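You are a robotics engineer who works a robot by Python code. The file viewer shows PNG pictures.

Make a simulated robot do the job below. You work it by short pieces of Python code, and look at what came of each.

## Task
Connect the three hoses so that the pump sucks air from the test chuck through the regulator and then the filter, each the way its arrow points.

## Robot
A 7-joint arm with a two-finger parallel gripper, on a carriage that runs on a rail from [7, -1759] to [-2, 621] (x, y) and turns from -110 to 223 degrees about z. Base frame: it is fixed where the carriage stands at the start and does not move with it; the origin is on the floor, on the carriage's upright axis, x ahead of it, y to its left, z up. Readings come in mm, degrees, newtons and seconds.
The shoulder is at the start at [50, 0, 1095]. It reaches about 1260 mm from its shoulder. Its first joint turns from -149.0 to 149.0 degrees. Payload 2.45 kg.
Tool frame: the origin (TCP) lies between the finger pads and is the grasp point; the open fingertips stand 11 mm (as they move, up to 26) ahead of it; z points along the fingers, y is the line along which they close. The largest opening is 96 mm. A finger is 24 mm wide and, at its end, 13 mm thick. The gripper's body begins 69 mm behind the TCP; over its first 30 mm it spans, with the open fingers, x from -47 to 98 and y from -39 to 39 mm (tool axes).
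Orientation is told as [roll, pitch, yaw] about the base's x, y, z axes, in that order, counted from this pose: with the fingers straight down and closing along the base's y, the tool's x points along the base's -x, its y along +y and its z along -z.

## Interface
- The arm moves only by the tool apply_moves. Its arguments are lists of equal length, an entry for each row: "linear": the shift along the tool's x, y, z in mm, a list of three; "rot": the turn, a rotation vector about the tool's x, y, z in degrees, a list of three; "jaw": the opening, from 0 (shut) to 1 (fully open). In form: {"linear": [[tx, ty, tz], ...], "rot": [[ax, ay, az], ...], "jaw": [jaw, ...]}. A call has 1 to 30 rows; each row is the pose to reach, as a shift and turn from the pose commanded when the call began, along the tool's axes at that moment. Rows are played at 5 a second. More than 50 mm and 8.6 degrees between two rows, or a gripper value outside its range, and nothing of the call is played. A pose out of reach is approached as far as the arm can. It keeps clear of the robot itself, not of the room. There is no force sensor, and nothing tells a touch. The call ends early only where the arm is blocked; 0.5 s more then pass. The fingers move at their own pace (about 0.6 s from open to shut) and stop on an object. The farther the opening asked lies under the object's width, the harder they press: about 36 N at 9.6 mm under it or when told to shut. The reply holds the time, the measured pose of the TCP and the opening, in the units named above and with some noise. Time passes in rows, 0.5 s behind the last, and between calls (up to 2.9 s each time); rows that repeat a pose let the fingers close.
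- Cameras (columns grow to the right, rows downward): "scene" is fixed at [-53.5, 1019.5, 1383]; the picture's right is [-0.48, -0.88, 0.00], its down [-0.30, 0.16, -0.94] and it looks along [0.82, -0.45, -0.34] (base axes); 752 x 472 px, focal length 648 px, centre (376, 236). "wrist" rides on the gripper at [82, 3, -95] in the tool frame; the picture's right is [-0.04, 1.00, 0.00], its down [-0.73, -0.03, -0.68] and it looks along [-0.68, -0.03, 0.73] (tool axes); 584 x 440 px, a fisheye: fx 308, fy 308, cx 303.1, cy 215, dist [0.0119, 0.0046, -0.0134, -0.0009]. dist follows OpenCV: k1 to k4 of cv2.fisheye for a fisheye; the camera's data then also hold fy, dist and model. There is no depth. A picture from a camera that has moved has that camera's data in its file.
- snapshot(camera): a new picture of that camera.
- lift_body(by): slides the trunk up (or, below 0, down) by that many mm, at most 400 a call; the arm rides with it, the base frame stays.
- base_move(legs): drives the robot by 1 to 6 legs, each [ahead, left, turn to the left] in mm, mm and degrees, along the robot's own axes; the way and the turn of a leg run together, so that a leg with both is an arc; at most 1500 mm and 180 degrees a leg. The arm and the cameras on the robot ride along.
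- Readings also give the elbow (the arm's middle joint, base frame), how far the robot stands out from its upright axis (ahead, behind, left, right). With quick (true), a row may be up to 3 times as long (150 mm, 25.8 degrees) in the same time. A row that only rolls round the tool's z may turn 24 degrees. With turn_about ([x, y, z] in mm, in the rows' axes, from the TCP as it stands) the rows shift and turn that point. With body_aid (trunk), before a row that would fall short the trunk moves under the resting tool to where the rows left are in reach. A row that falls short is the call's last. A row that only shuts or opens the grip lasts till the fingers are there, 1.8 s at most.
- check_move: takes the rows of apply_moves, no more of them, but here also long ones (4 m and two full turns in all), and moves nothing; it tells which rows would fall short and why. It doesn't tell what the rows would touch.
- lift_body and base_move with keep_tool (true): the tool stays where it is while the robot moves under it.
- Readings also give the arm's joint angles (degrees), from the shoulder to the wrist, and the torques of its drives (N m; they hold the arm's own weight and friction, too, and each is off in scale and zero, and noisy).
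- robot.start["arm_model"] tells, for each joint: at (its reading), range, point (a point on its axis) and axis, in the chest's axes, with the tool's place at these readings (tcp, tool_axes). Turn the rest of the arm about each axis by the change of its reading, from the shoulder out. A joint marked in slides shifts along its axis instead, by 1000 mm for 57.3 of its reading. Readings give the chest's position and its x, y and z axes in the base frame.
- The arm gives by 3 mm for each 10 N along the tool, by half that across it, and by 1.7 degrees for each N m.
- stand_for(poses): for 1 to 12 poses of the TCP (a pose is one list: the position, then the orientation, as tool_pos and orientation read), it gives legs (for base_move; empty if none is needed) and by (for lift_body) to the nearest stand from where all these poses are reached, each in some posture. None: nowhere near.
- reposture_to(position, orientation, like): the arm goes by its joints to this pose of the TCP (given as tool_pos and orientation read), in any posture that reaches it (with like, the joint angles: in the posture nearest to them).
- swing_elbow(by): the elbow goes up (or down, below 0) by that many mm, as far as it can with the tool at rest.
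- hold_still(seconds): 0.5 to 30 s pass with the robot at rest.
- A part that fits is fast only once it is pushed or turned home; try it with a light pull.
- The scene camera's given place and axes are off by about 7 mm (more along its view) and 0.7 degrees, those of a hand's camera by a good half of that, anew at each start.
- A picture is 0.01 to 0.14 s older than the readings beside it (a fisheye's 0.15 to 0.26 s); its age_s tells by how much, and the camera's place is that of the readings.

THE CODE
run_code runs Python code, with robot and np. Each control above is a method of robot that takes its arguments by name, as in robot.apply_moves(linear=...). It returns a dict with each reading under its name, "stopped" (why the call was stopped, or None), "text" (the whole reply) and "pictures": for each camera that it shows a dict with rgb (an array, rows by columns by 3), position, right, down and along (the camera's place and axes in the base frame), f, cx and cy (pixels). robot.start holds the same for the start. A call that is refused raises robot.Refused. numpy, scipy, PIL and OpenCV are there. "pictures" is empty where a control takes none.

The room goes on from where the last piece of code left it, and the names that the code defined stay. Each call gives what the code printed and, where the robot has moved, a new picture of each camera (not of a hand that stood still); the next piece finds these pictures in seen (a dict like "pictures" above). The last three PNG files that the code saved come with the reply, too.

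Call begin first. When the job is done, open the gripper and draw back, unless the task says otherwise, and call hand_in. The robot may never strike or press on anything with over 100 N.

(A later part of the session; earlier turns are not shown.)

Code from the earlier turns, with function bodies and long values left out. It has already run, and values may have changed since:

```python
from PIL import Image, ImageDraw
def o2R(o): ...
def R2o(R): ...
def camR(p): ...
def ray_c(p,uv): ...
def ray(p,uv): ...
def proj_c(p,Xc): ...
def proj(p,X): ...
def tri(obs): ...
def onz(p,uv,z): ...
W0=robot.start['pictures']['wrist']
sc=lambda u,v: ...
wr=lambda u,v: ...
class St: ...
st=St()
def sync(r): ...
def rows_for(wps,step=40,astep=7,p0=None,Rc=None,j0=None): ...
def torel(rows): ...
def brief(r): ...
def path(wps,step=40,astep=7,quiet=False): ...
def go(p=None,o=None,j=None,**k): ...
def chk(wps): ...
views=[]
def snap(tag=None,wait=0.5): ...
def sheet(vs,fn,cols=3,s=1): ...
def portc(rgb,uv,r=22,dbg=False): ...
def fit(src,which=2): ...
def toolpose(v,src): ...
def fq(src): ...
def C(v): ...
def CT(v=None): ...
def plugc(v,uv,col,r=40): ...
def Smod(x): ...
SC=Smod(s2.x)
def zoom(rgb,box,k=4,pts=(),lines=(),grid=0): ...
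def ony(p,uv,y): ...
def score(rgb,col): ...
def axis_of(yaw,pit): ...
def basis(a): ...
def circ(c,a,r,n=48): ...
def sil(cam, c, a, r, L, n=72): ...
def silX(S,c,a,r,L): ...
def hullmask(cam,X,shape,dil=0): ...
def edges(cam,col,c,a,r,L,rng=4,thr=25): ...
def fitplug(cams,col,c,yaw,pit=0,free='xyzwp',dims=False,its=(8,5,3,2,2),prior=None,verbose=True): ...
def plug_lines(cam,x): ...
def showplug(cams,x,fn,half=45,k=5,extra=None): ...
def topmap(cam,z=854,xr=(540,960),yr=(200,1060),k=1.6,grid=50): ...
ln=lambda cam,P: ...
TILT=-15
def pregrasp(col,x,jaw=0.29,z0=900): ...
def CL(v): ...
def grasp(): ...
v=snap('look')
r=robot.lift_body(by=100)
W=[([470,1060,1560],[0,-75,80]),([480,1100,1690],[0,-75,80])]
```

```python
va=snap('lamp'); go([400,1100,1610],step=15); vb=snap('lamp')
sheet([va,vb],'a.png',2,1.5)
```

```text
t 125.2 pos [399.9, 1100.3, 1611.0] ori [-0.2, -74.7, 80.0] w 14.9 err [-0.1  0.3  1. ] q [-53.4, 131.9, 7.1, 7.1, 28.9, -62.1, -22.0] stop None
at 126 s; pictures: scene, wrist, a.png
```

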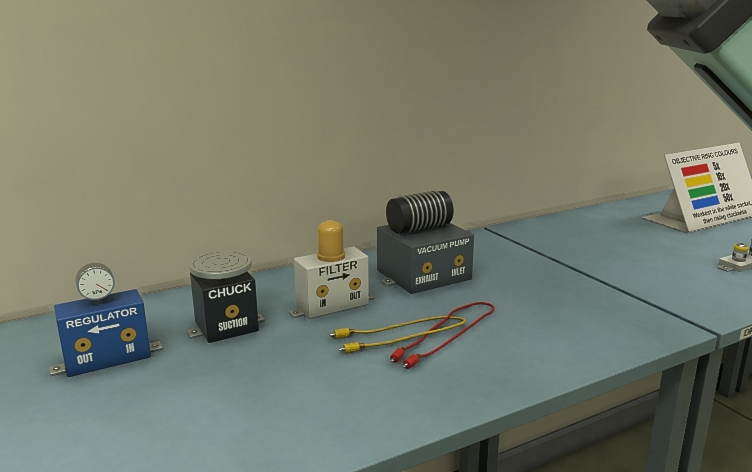

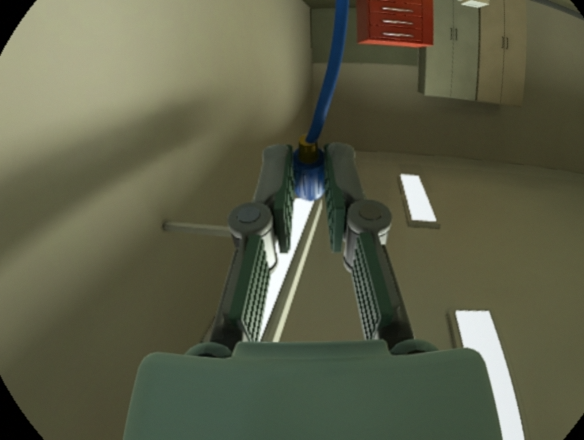

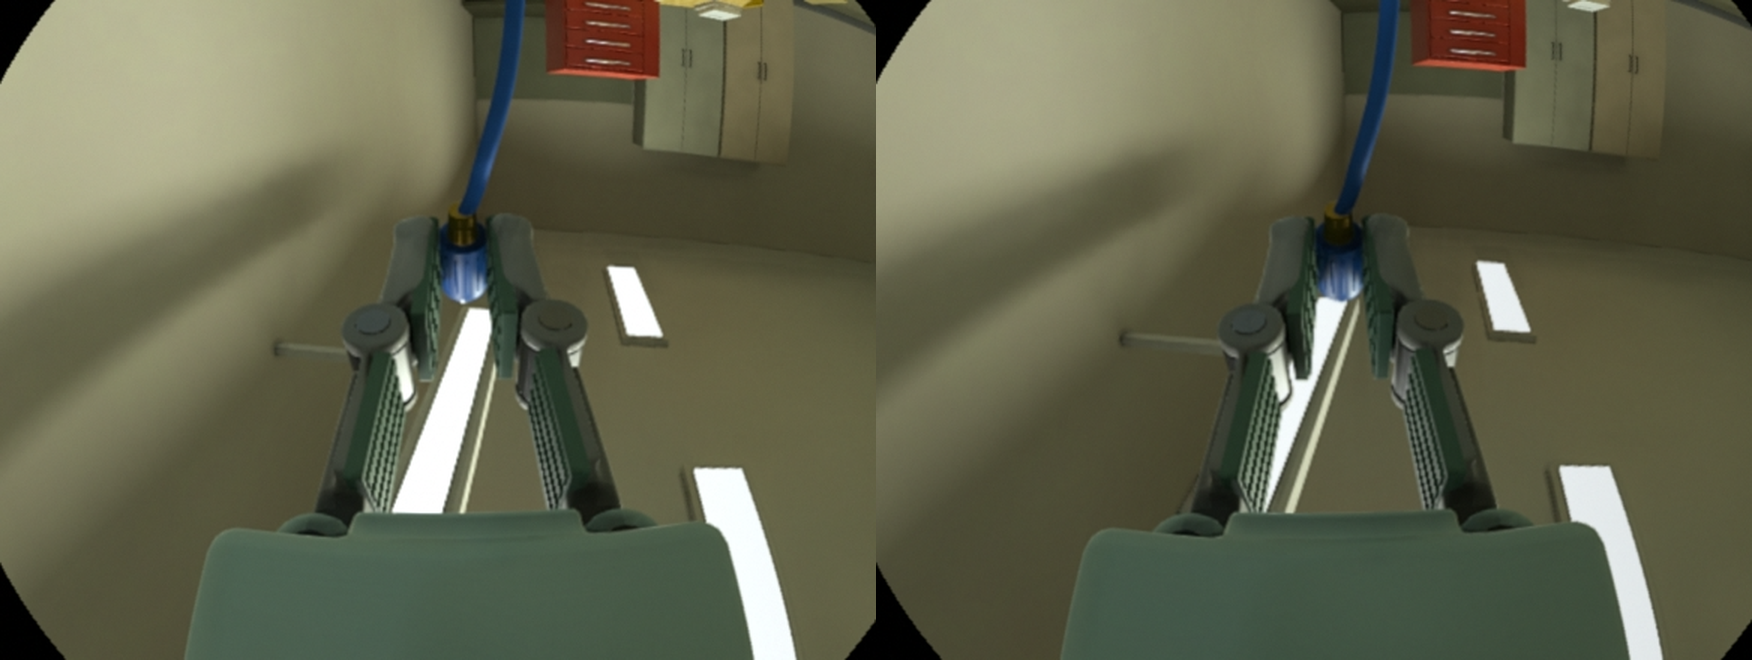

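```python
A,B=C(va),C(vb)
print('bracket',tri([(A,(277/1.5,349/1.5)),(B,((1123-876)/1.5,339/1.5))]))
# lamp edge (line along y): intersect in the x-z plane
def xz(p,uv):
    o,d=ray(p,uv); return o[[0,2]],d[[0,2]]
for ua,ub in [((444,510),(1265-876,510)),((465,510),(1289-876,510))]:
    (o1,d1),(o2,d2)=xz(A,np.array(ua)/1.5),xz(B,np.array(ub)/1.5); t=np.linalg.solve(np.c_[d1,-d2],o2-o1); print(o1+d1*t[0])
```

```text
bracket (array([1210.92, 1962.95, 2177.63]), [array([-0.3, -0.2]), array([0.2, 0.2])])
[ 574.02 2098.98]
[ 542.81 2112.23]
at 126 s; pictures: none, as the robot has not moved
```

```python
W=[([470,1100,1690],[0,-75,80]),([720,900,1690],[0,-75,70])]
chk(W); path(W,step=12,astep=5); robot.hold_still(seconds=3)
```

```text
every row is in reach
t 134.0 pos [719.5, 899.5, 1691.6] ori [0.2, -74.6, 70.0] w 14.9 err [-0.5 -0.5  1.6] q [-21.2, 130.7, 11.2, 11.2, 49.8, -72.1, -36.9] stop None
at 137 s; pictures: scene, wrist
```

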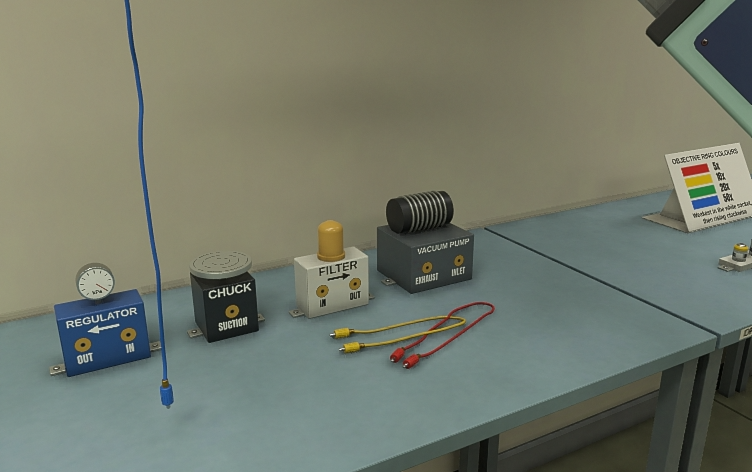

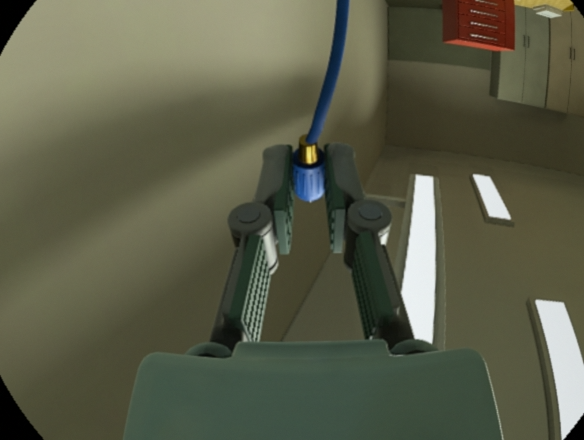

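```python
print('table end',onz(C(dict(views[0])) if 0 else W0,wr(1305,235),850),onz(W0,wr(1205,545),850))
o,d=ray(SC,(169,408)); print([o+d*(x-o[0])/d[0] for x in (715,727,740)])
r=robot.base_move(legs=[[0,130,0]],keep_tool=True); print(r['text']); sync(r); st.last=r
def curve(s):
    # b2 tip at (640,620), along +y, arc to +x
    x0,y0,L1,Rr=640,620,370,210
    if s<=L1: return np.array([x0,y0+s]),90.
    a=min((s-L1)/Rr,np.pi/2); p=np.array([x0+Rr*(1-np.cos(a)),y0+L1+Rr*np.sin(a)])
    return p+[max(0,s-L1-Rr*np.pi/2),0],90-np.degrees(a)
LAY=[]
for s,h,pit in [(0,830,-75),(0,797,-75),(30,785,-75),(70,755,-75),(150,678,-75),(250,578,-70),(370,458,-65),(450,378,-60),(530,298,-55),(610,218,-45),(680,150,-35),(735,95,-22),(765,50,-15)]:
    p,hd=curve(s); yaw=min(hd+(15 if s>500 else 0),65+s/15); R=o2R([0,pit,yaw]); off=R@np.array([-3.9,0,24.])
    LAY.append((np.r_[p,850+h]-off,[0,pit,yaw])); print(LAY[-1])
chk(LAY)
```

```text
table end [ 523.85 1224.75  850.  ] [ 857.15 1235.81  850.  ]
[array([715.  , 914.98, 885.69]), array([727.  , 913.31, 877.9 ]), array([740.  , 911.51, 869.46])]
time: 140.5
tool_pos: [720.9, 897.2, 1690.4]
orientation: [0.2, -74.6, 69.9]
gripper_width: 14.9
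joint angles: [-9.8, 132.2, 10.4, 10.4, 58.2, -79.9, -40.8]
joint torques: [0.42, 20.58, 30.74, 17.11, 1.17, 1.22, -0.23]
elbow: [577.6, 687.9, 1679.5]
trunk travel left (down, up): [-699.0, 11.0]
robot x, y, heading: [-1.6, 598.9, 0.1]
stands out: [751.0, 267.0, 333.0, 2568.0]
chest position: [-1.9, 597.4, 1195.2]
chest axes: [[1.0, 0.0007, -0.0004], [-0.0007, 1.0, -0.0001], [0.0004, 0.0001, 1.0]]
(array([ 629.78,  598.07, 1682.44]), [0, -75, 65.0])
(array([ 629.78,  598.07, 1649.44]), [0, -75, 65.0])
(array([ 630.55,  627.73, 1637.44]), [0, -75, 67.0])
(array([ 631.59,  667.32, 1607.44]), [0, -75, 69.66666666666667])
(array([ 633.74,  746.63, 1530.44]), [0, -75, 75.0])
(array([ 636.54,  846.37, 1432.54]), [0, -70, 81.66666666666667])
(array([ 639.86,  966.6 , 1314.61]), [0, -65, 89.66666666666667])
(array([ 646.6 , 1046.97, 1236.62]), [0, -60, np.float64(68.17303637596864)])
(array([ 687.56, 1115.75, 1158.57]), [0, -55, np.float64(61.34607275193728)])
(array([ 747.63, 1168.51, 1082.21]), [0, -45, np.float64(39.51910912790592)])
(array([ 814.27, 1193.14, 1017.42]), [0, -35, np.float64(20.420515956878475)])
(array([ 872.96, 1196.74,  965.79]), [0, -22, np.float64(15.0)])
(array([ 905.49, 1197.42,  922.17]), [0, -15, np.float64(15.0)])
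every row is in reach
at 141 s; pictures: scene, wrist
```

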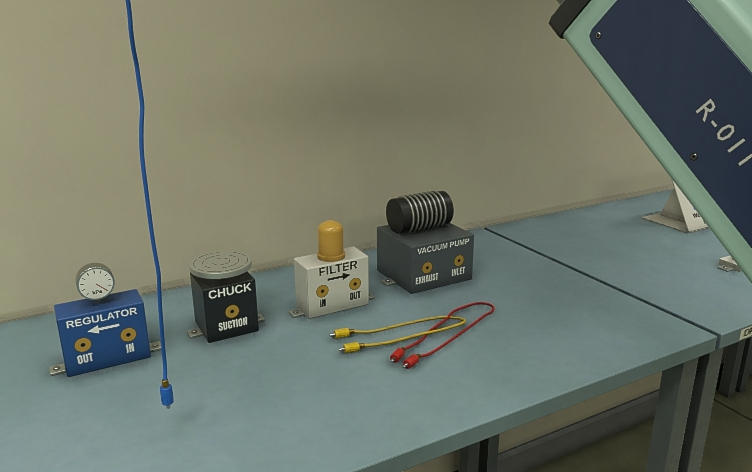

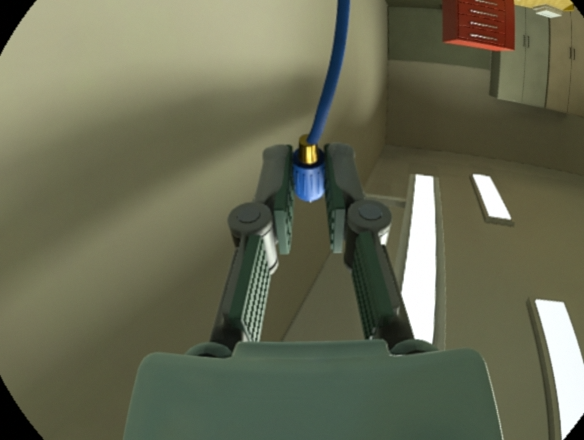

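```python
def curve(s):
    x0,y0,L1,Rr=650,610,350,210
    if s<=L1: return np.array([x0,y0+s]),90.
    a=min((s-L1)/Rr,np.pi/2); p=np.array([x0+Rr*(1-np.cos(a)),y0+L1+Rr*np.sin(a)])
    return p+[max(0,s-L1-Rr*np.pi/2),0],90-np.degrees(a)
LAY=[]
for s,h,pit in [(0,845,-75),(0,812,-75),(30,797,-75),(70,765,-75),(150,688,-75),(250,588,-70),(350,488,-65),(440,398,-60),(520,318,-55),(600,238,-45),(670,165,-35),(725,105,-22),(755,55,-15)]:
    p,hd=curve(s); yaw=min(hd+(15 if s>500 else 0),65+s/15); R=o2R([0,pit,yaw]); off=R@np.array([-3.9,0,24.])
    LAY.append((np.r_[p,850+h]-off,[0,pit,yaw]))
path(LAY[:1],step=12,astep=5); robot.hold_still(seconds=4)
s1=robot.snapshot(camera='scene')['pictures']['scene']; zoom(s1['rgb'],(250,250,550,450),3).save('a.png')
path(LAY[1:6],step=12,astep=5)
```

```text
t 146.6 pos [639.7, 587.6, 1698.2] ori [-0.3, -74.8, 65.6] w 14.9 err [-0.1 -0.5  0.8] q [21.6, 135.9, 9.1, 9.1, 77.1, -98.7, -44.7] stop None
t 158.9 pos [645.0, 837.2, 1442.9] ori [-0.3, -70.1, 81.9] w 14.9 err [-1.5  0.8  0.4] q [-3.7, 119.5, 5.6, 5.6, 66.8, -89.8, -58.4] stop None
at 159 s; pictures: scene, wrist, a.png
```

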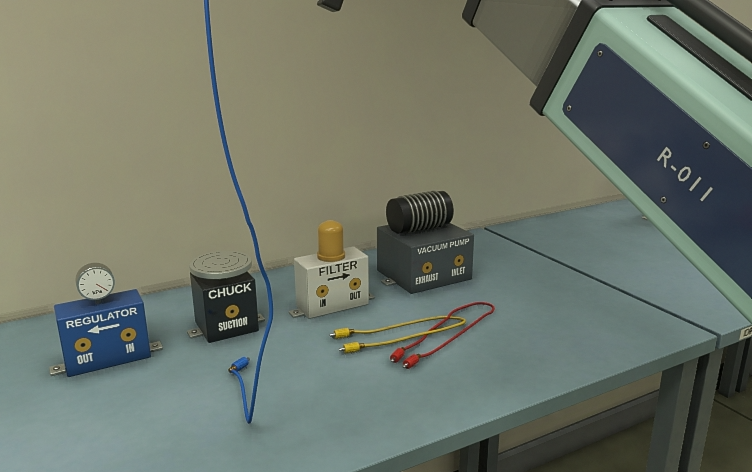

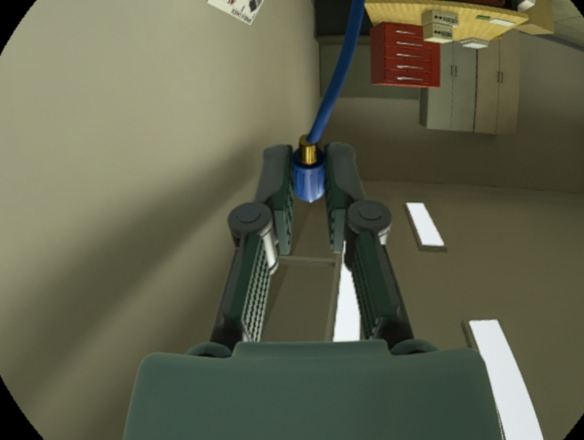

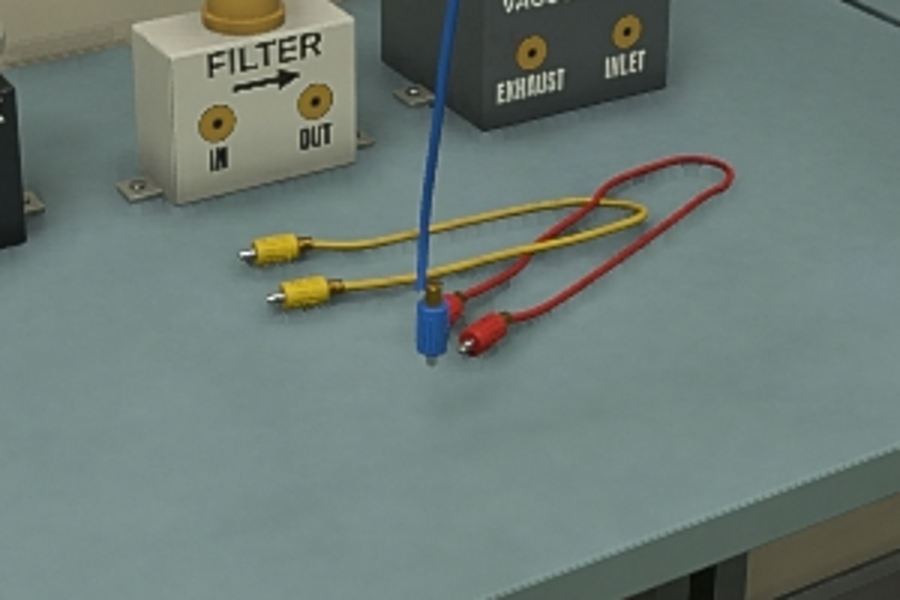

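```python
print(onz(SC,(240,364),858),onz(SC,(249,421),854))
W=[([645,790,1520],[0,-75,50]),([640,745,1540],[0,-75,10])]
chk(W); path(W,step=8,astep=4); robot.hold_still(seconds=2)
```

```text
[823.59 786.61 858.  ] [680.16 819.38 854.  ]
every row is in reach
t 164.6 pos [639.8, 746.0, 1541.1] ori [-1.5, -75.1, 11.1] w 14.9 err [-0.2  1.   1.1] q [-16.3, 135.0, 3.1, 3.1, -7.4, -60.2, 5.0] stop None
at 167 s; pictures: scene, wrist
```

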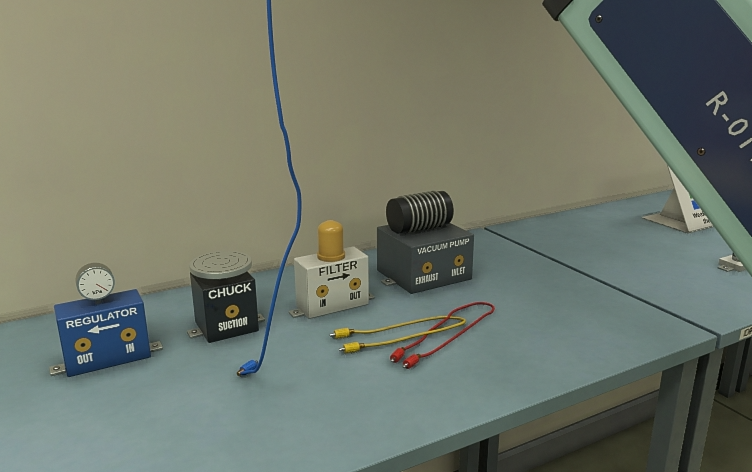

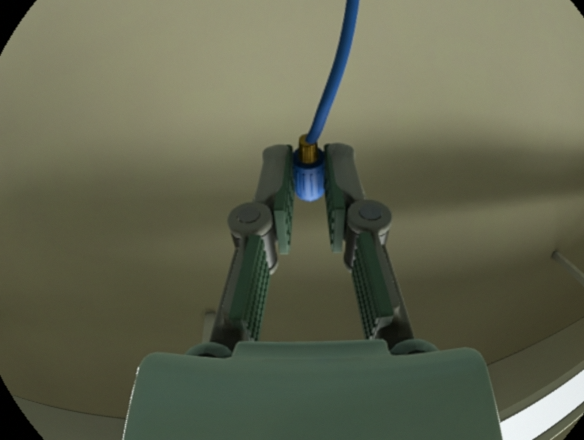

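```python
vl=C([v for v in views if v['tag']=='look'][0])
for n,uv in [('white box near',(314,303)),('sign',(262,328)),('sign2',(203,323)),('dark thing',(362,322)),('table end',(450,246)),('table end back',(105,250))]: print(n,onz(vl,uv,850))
for n,uv in [('box',(1400,470)),('sign',(1357,650)),('sign',(1420,562)),('tool',(1432,365))]: print(n,onz(W0,wr(*uv),850))
topmap(vl,850,xr=(480,1150),yr=(850,1700),k=1.2).save('a.png')
W=[([660,780,1700],[0,-80,20]),([760,1080,1700],[0,-82,30]),([860,1240,1700],[0,-85,35])]
chk(W)
```

```text
white box near [ 776.15 1425.49  850.  ]
sign [ 913.23 1578.02  850.  ]
sign2 [1071.54 1558.77  850.  ]
dark thing [ 654.18 1548.2   850.  ]
table end [ 533.24 1228.76  850.  ]
table end back [1181.79 1227.9   850.  ]
box [ 758.85 1467.25  850.  ]
sign [1070.15 1591.15  850.  ]
sign [ 903.23 1603.73  850.  ]
tool [ 628.69 1442.32  850.  ]
would fall short: row 1, 2 (row 1: joint 2 at its end (1 is at the shoulder); short by 100.0 mm and 7.0 degrees; another posture of the arm reaches the last pose; with body_aid the robot looks for a place from which the rows are in reach)
at 167 s; pictures: scene, wrist, a.png
```

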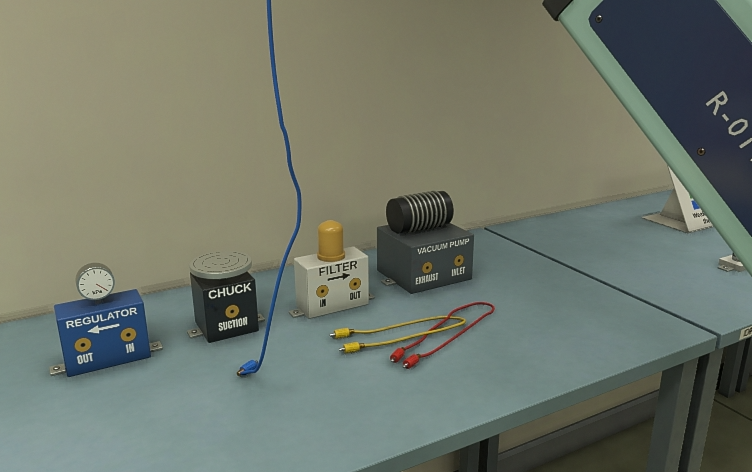

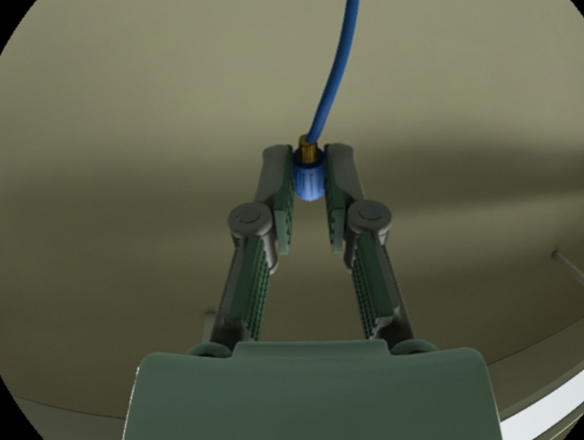

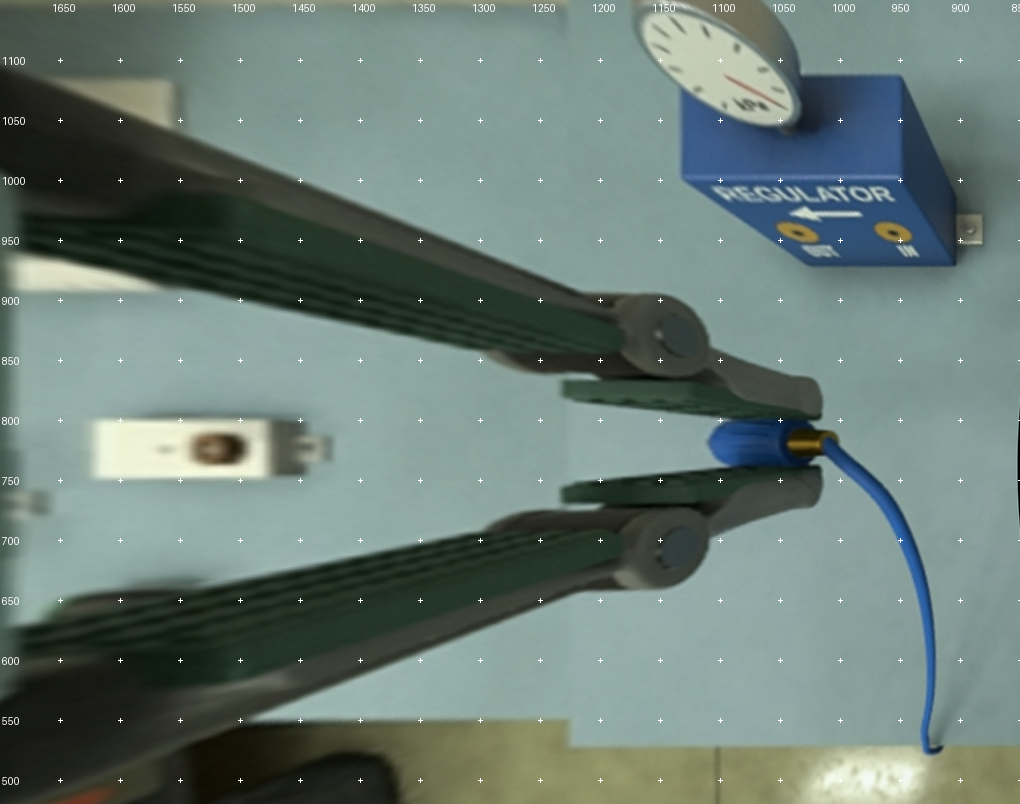

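```python
W=[([760,760,1590],[0,-75,50]),([780,760,1700],[0,-75,60]),([680,720,1700],[0,-75,65]),([612,508,1700],[0,-75,65])]
chk(W); path(W,step=10,astep=4); robot.hold_still(seconds=4)
```

```text
every row is in reach
t 179.7 pos [609.6, 508.7, 1699.0] ori [-0.9, -74.8, 65.9] w 14.9 err [-2.4  0.7 -1. ] q [30.5, 135.7, 9.4, 9.4, 83.0, -104.5, -46.2] stop None
at 184 s; pictures: scene, wrist
```

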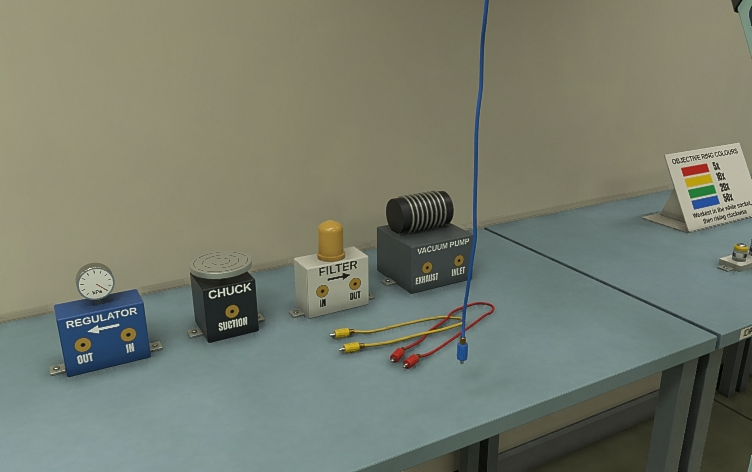

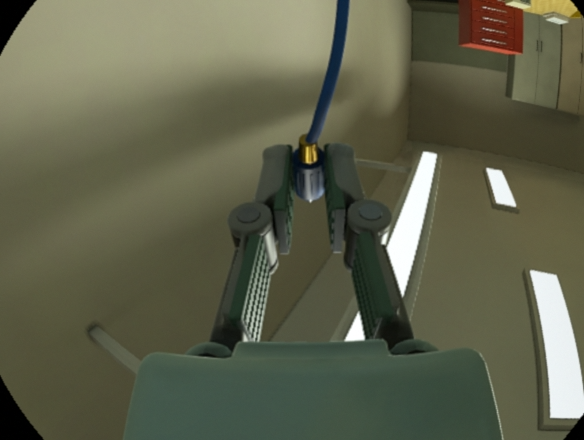

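```python
o,d=ray(SC,(462,364)); print(o+d*(620-o[0])/d[0])
T=np.array([620,520,850.]); dirv=np.array([np.cos(np.radians(66)),np.sin(np.radians(66)),0])
def arc(el,D,pit,yaw):
    R=o2R([0,pit,yaw]); c=T+D*(dirv*np.cos(np.radians(el))+np.array([0,0,1.])*np.sin(np.radians(el)))
    return (c-R@np.array([-3.9,0,24.]),[0,pit,yaw])
LAY=[arc(89,800,-75,65),arc(86,780,-75,65),arc(82,762,-75,65),arc(74,760,-75,65),arc(65,762,-72,65),arc(55,765,-66,65),arc(45,767,-58,62),arc(35,768,-48,58),arc(25,768,-38,52),arc(15,765,-26,42),arc(6,760,-15,32)]
for l in LAY: print(l)
chk(LAY)
path(LAY[:3],step=8,astep=4)
s1=robot.snapshot(camera='scene')['pictures']['scene']; zoom(s1['rgb'],(250,200,600,450),3).save('a.png')
path(LAY[3:5],step=12,astep=4)
```

```text
[620.   510.49 884.2 ]
(array([ 615.46,  510.83, 1652.32]), [0, -75, 65])
(array([ 631.91,  547.78, 1630.54]), [0, -75, 65])
(array([ 652.91,  594.96, 1607.03]), [0, -75, 65])
(array([ 694.98,  689.45, 1583.  ]), [0, -75, 65])
(array([ 740.83,  792.41, 1544.31]), [0, -72, 65])
(array([ 788.53,  899.54, 1482.85]), [0, -66, 65])
(array([ 830.07,  995.67, 1401.76]), [0, -58, 62])
(array([ 865.05, 1077.38, 1303.67]), [0, -48, 58])
(array([ 892.12, 1141.8 , 1191.08]), [0, -38, 52])
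(array([ 910.13, 1185.66, 1067.86]), [0, -26, 42])
(array([ 918.96, 1205.2 ,  951.61]), [0, -15, 32])
every row is in reach
t 188.1 pos [652.7, 595.9, 1608.0] ori [-0.9, -74.8, 65.9] w 14.9 err [-0.2  0.9  1. ] q [20.4, 130.5, 7.6, 7.6, 75.5, -96.3, -50.0] stop None
t 193.0 pos [740.1, 793.6, 1546.4] ori [-0.3, -72.0, 65.2] w 14.9 err [-0.7  1.2  2.1] q [-0.8, 124.6, 7.9, 7.9, 60.2, -80.4, -48.7] stop None
at 193 s; pictures: scene, wrist, a.png
```

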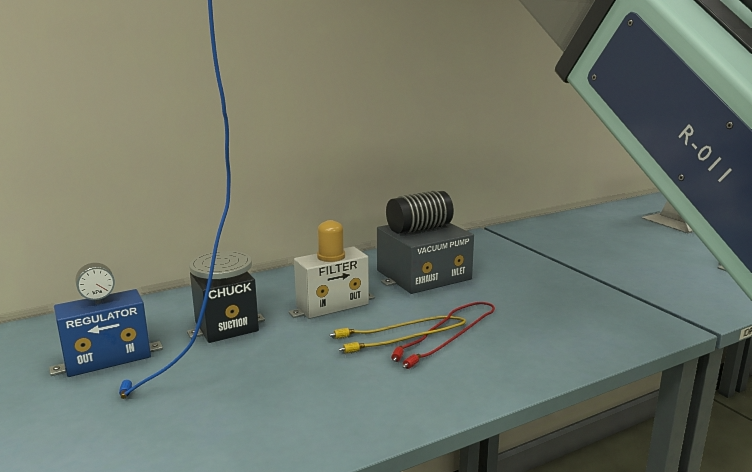

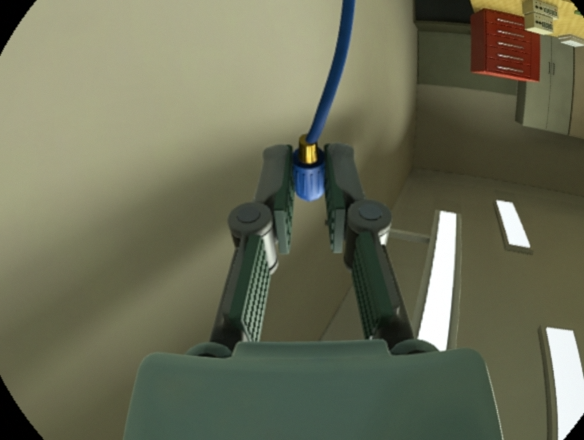

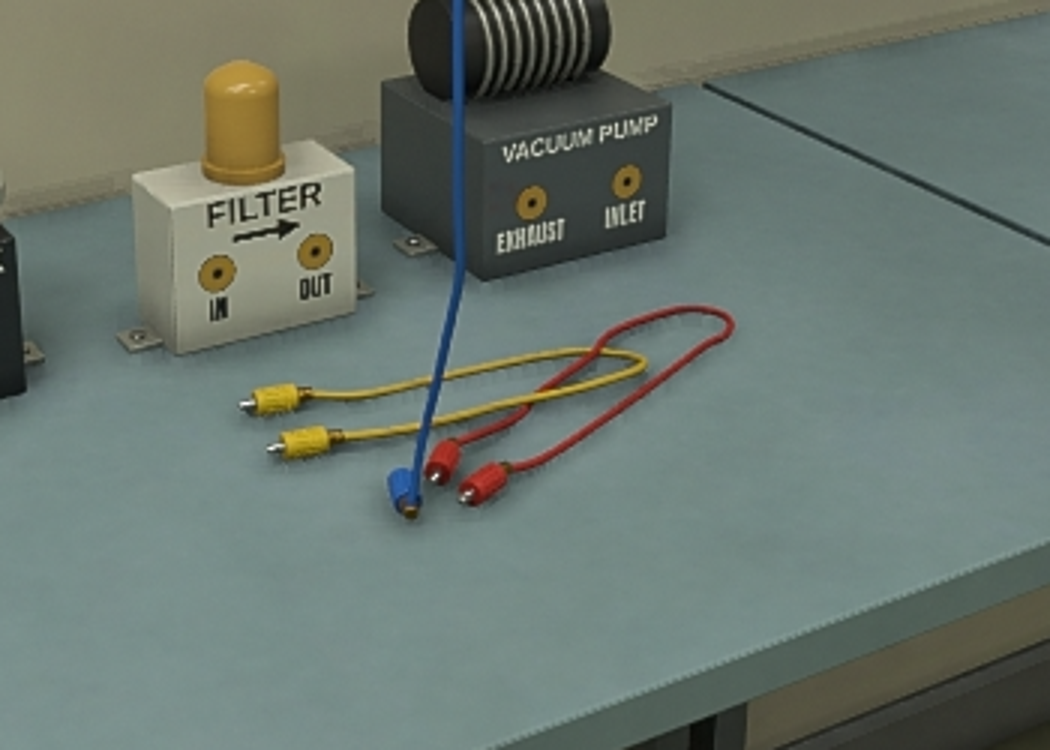

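```python
robot.hold_still(seconds=1)
s1=robot.snapshot(camera='scene')['pictures']['scene']; zoom(s1['rgb'],(70,300,270,440),6).save('a.png')
def hp(x,y,h,pit,yaw):
    R=o2R([0,pit,yaw]); return (np.array([x,y,850+h])-R@np.array([-3.9,0,24.]),[0,pit,yaw])
LAY=[hp(730,930,680,-68,55),hp(650,990,600,-60,45),hp(600,920,510,-50,30),hp(600,800,400,-38,10),hp(650,710,290,-28,-10),hp(750,690,175,-20,-10),hp(840,700,60,-15,0)]
chk(LAY)
path(LAY[:3],step=12,astep=4)
```

```text
every row is in reach
t 202.8 pos [581.0, 910.4, 1372.5] ori [-0.1, -50.0, 30.2] w 14.9 err [-0.9  0.8  0.1] q [-30.4, 125.1, 2.7, 2.7, -0.3, -75.1, 0.2] stop None
at 203 s; pictures: scene, wrist, a.png
```

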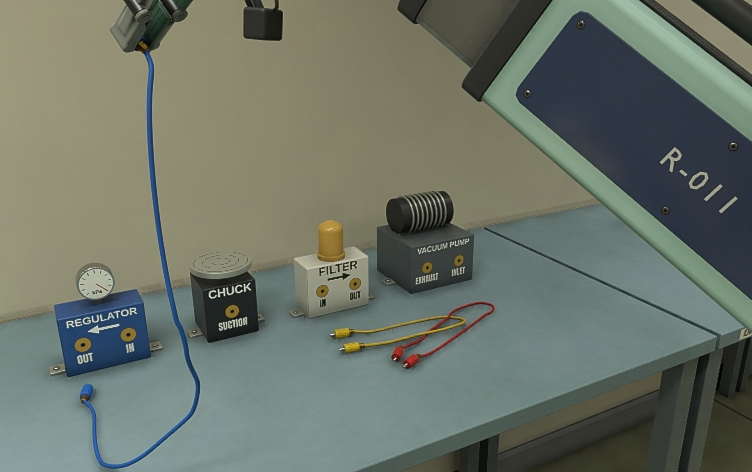

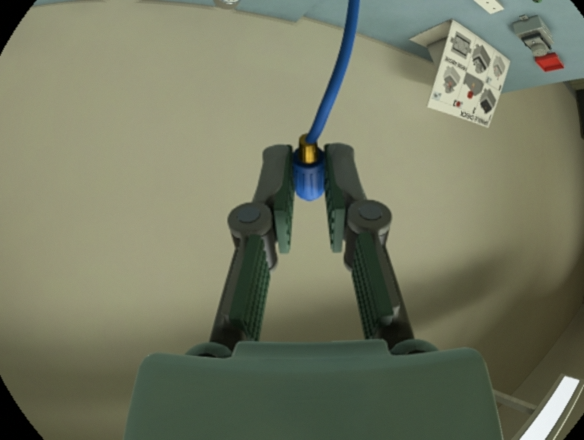

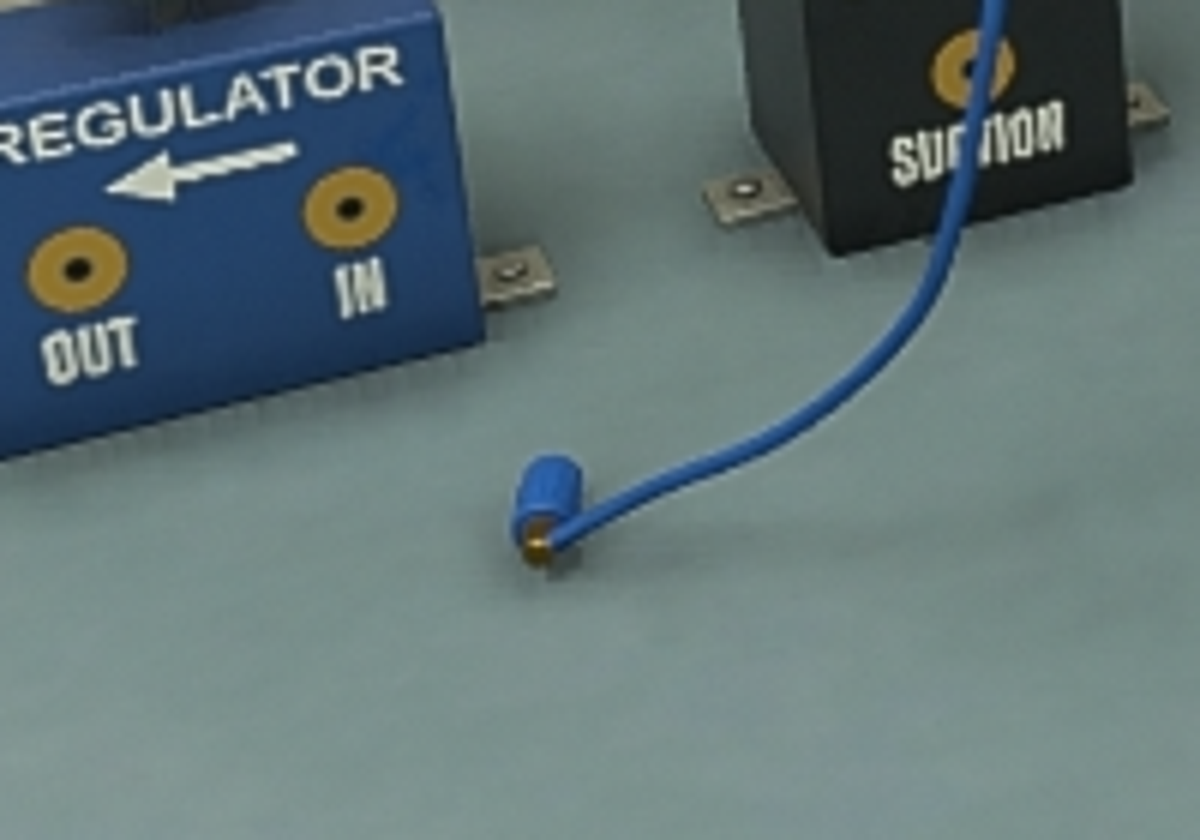

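```python
path(LAY[3:5],step=12,astep=4)
s1=robot.snapshot(camera='scene')['pictures']['scene']; Image.fromarray(s1['rgb']).save('a.png')
path(LAY[5:],step=12,astep=4)
```

```text
t 208.7 pos [635.1, 712.2, 1159.5] ori [0.0, -28.0, -9.9] w 14.9 err [-0.4 -0.4  0.1] q [-15.2, 107.2, 2.0, 2.0, -11.6, -81.7, 24.2] stop None
t 214.4 pos [830.4, 700.4, 933.1] ori [0.2, -14.9, -0.1] w 14.9 err [0.4 0.4 0.9] q [-8.0, 85.9, 7.9, 7.9, -2.1, -71.0, 8.4] stop None
at 214 s; pictures: scene, wrist, a.png
```

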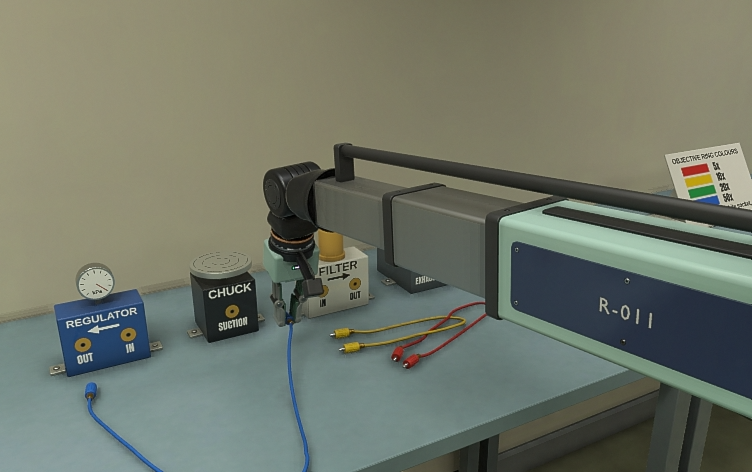

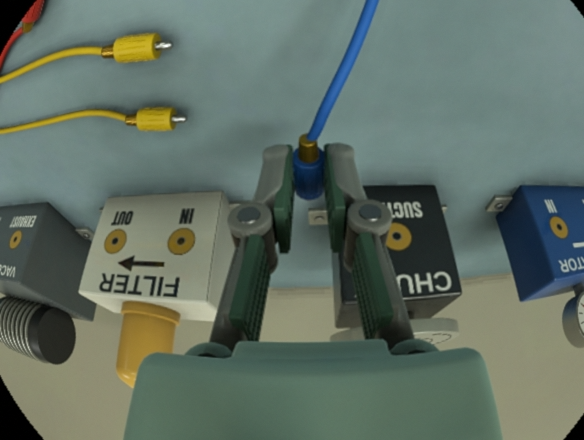

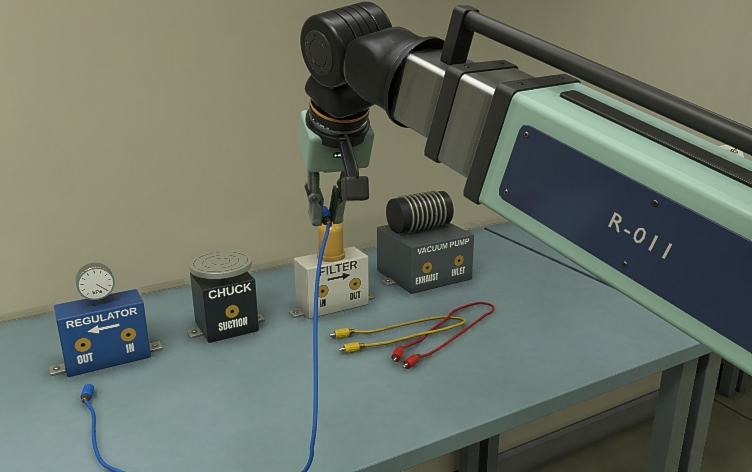

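```python
print(onz(SC,(160,471),853),onz(SC,(308,471),853),onz(SC,(91,389),858))
path([([868,690,915],[0,TILT,0]),([870,690,880.5],None)],step=8)
path([(None,None,0.22),(None,None,0.3),(None,None,0.3),(None,None,0.3)]); v=snap('rel')
path([([866,690,940],None)],step=10)
path([([700,730,1060],[0,-5,60]),([640,760,1060],[0,0,90])],step=30); v2=snap('look')
sheet([v,v2],'a.png',2,1.5)
```

```text
[637.   945.69 853.  ] [549.81 788.   853.  ] [861.65 998.99 858.  ]
t 217.1 pos [869.9, 690.3, 880.1] ori [0.2, -14.9, -0.1] w 14.9 err [-0.1  0.3 -0.4] q [-6.9, 82.3, 9.1, 9.1, -1.9, -67.4, 7.4] stop None
t 218.9 pos [869.8, 690.4, 880.0] ori [0.2, -14.9, -0.1] w 28.3 err [-0.2  0.4 -0.5] q [-6.9, 82.3, 9.1, 9.1, -1.9, -67.3, 7.4] stop None
t 221.1 pos [865.7, 691.3, 939.2] ori [0.2, -14.9, -0.1] w 28.3 err [-0.3  1.3 -0.8] q [-6.9, 86.6, 8.8, 8.8, -1.8, -71.7, 7.3] stop None
t 224.3 pos [639.8, 761.2, 1059.9] ori [0.0, 0.2, 90.1] w 28.3 err [-0.2  1.2 -0.1] q [-15.4, 97.6, 4.6, 4.6, -0.2, -97.7, -74.6] stop None
at 225 s; pictures: scene, wrist, a.png
```

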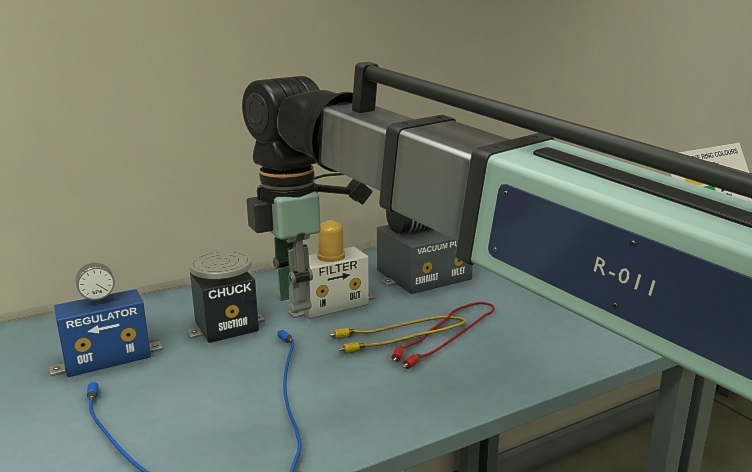

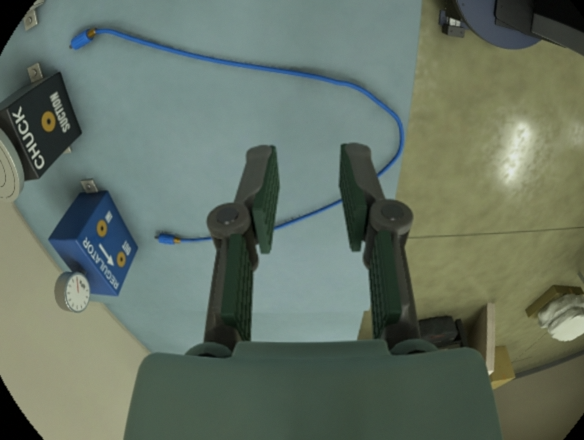

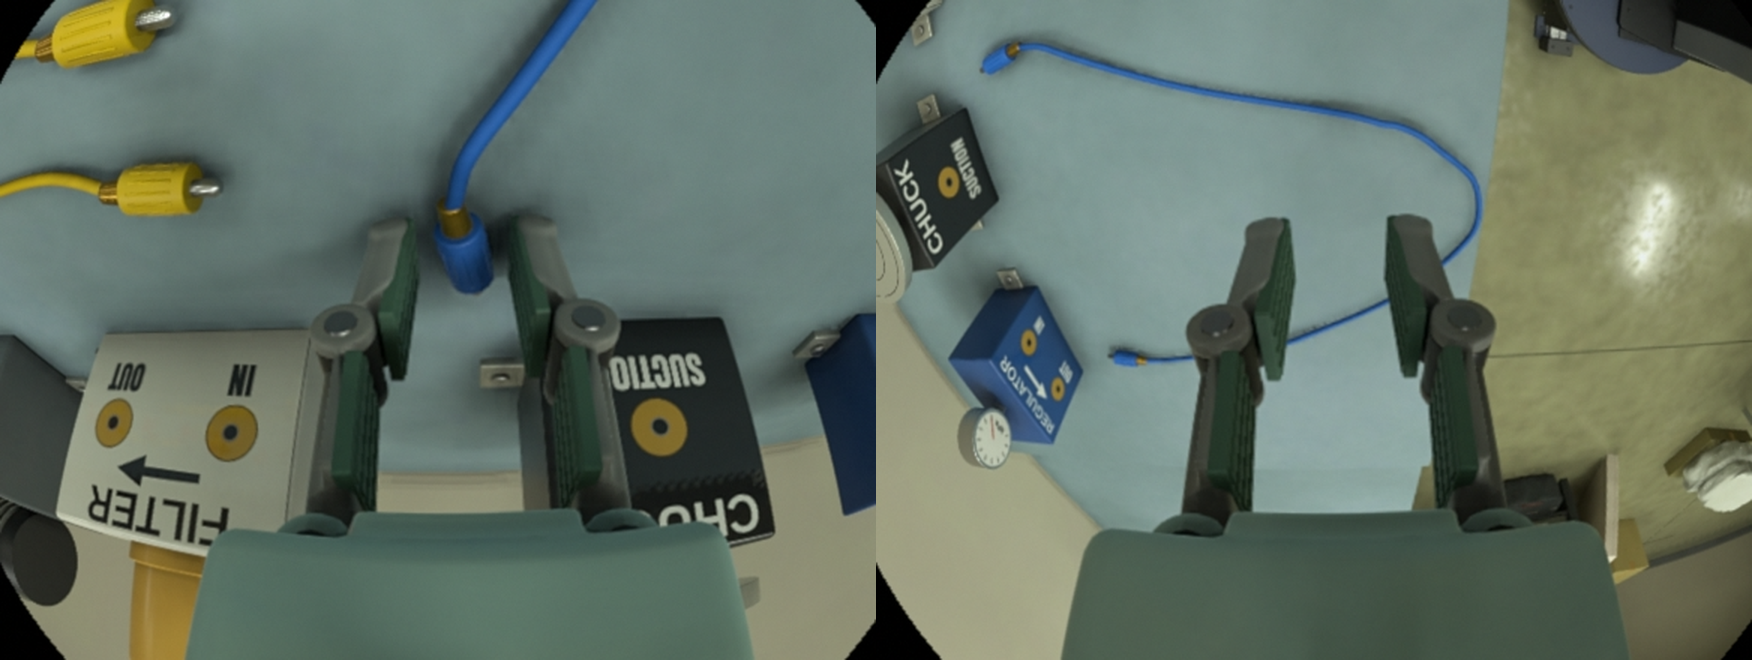

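```python
c0=onz(SC,(93,388),858); print(c0)
n0=len(views)
go([820,1000,940],[0,0,50],quiet=True); snap('b')
go([850,990,925],[0,0,-30],quiet=True); snap('b')
go([845,997,915],[0,-15,0]); snap('b')
cams=[C(v) for v in views[n0:]]
sheet(views[n0:],'a.png',2,1.5)
b2=fitplug(cams,'b',c0,0); showplug(cams,b2,'b.png')
```

```text
[863.05 996.11 858.  ]
t 232.4 pos [844.7, 997.6, 915.2] ori [0.0, -15.1, 0.0] w 28.3 err [-0.3  0.6  0.2] q [-28.3, 85.3, 11.0, 11.0, -7.5, -72.0, 29.8] stop None
b [859.5  996.63 856.24 -10.18  -3.81   7.4   22.8 ] n [33, 54, 53] rms 0.56
at 233 s; pictures: scene, wrist, a.png, b.png
```

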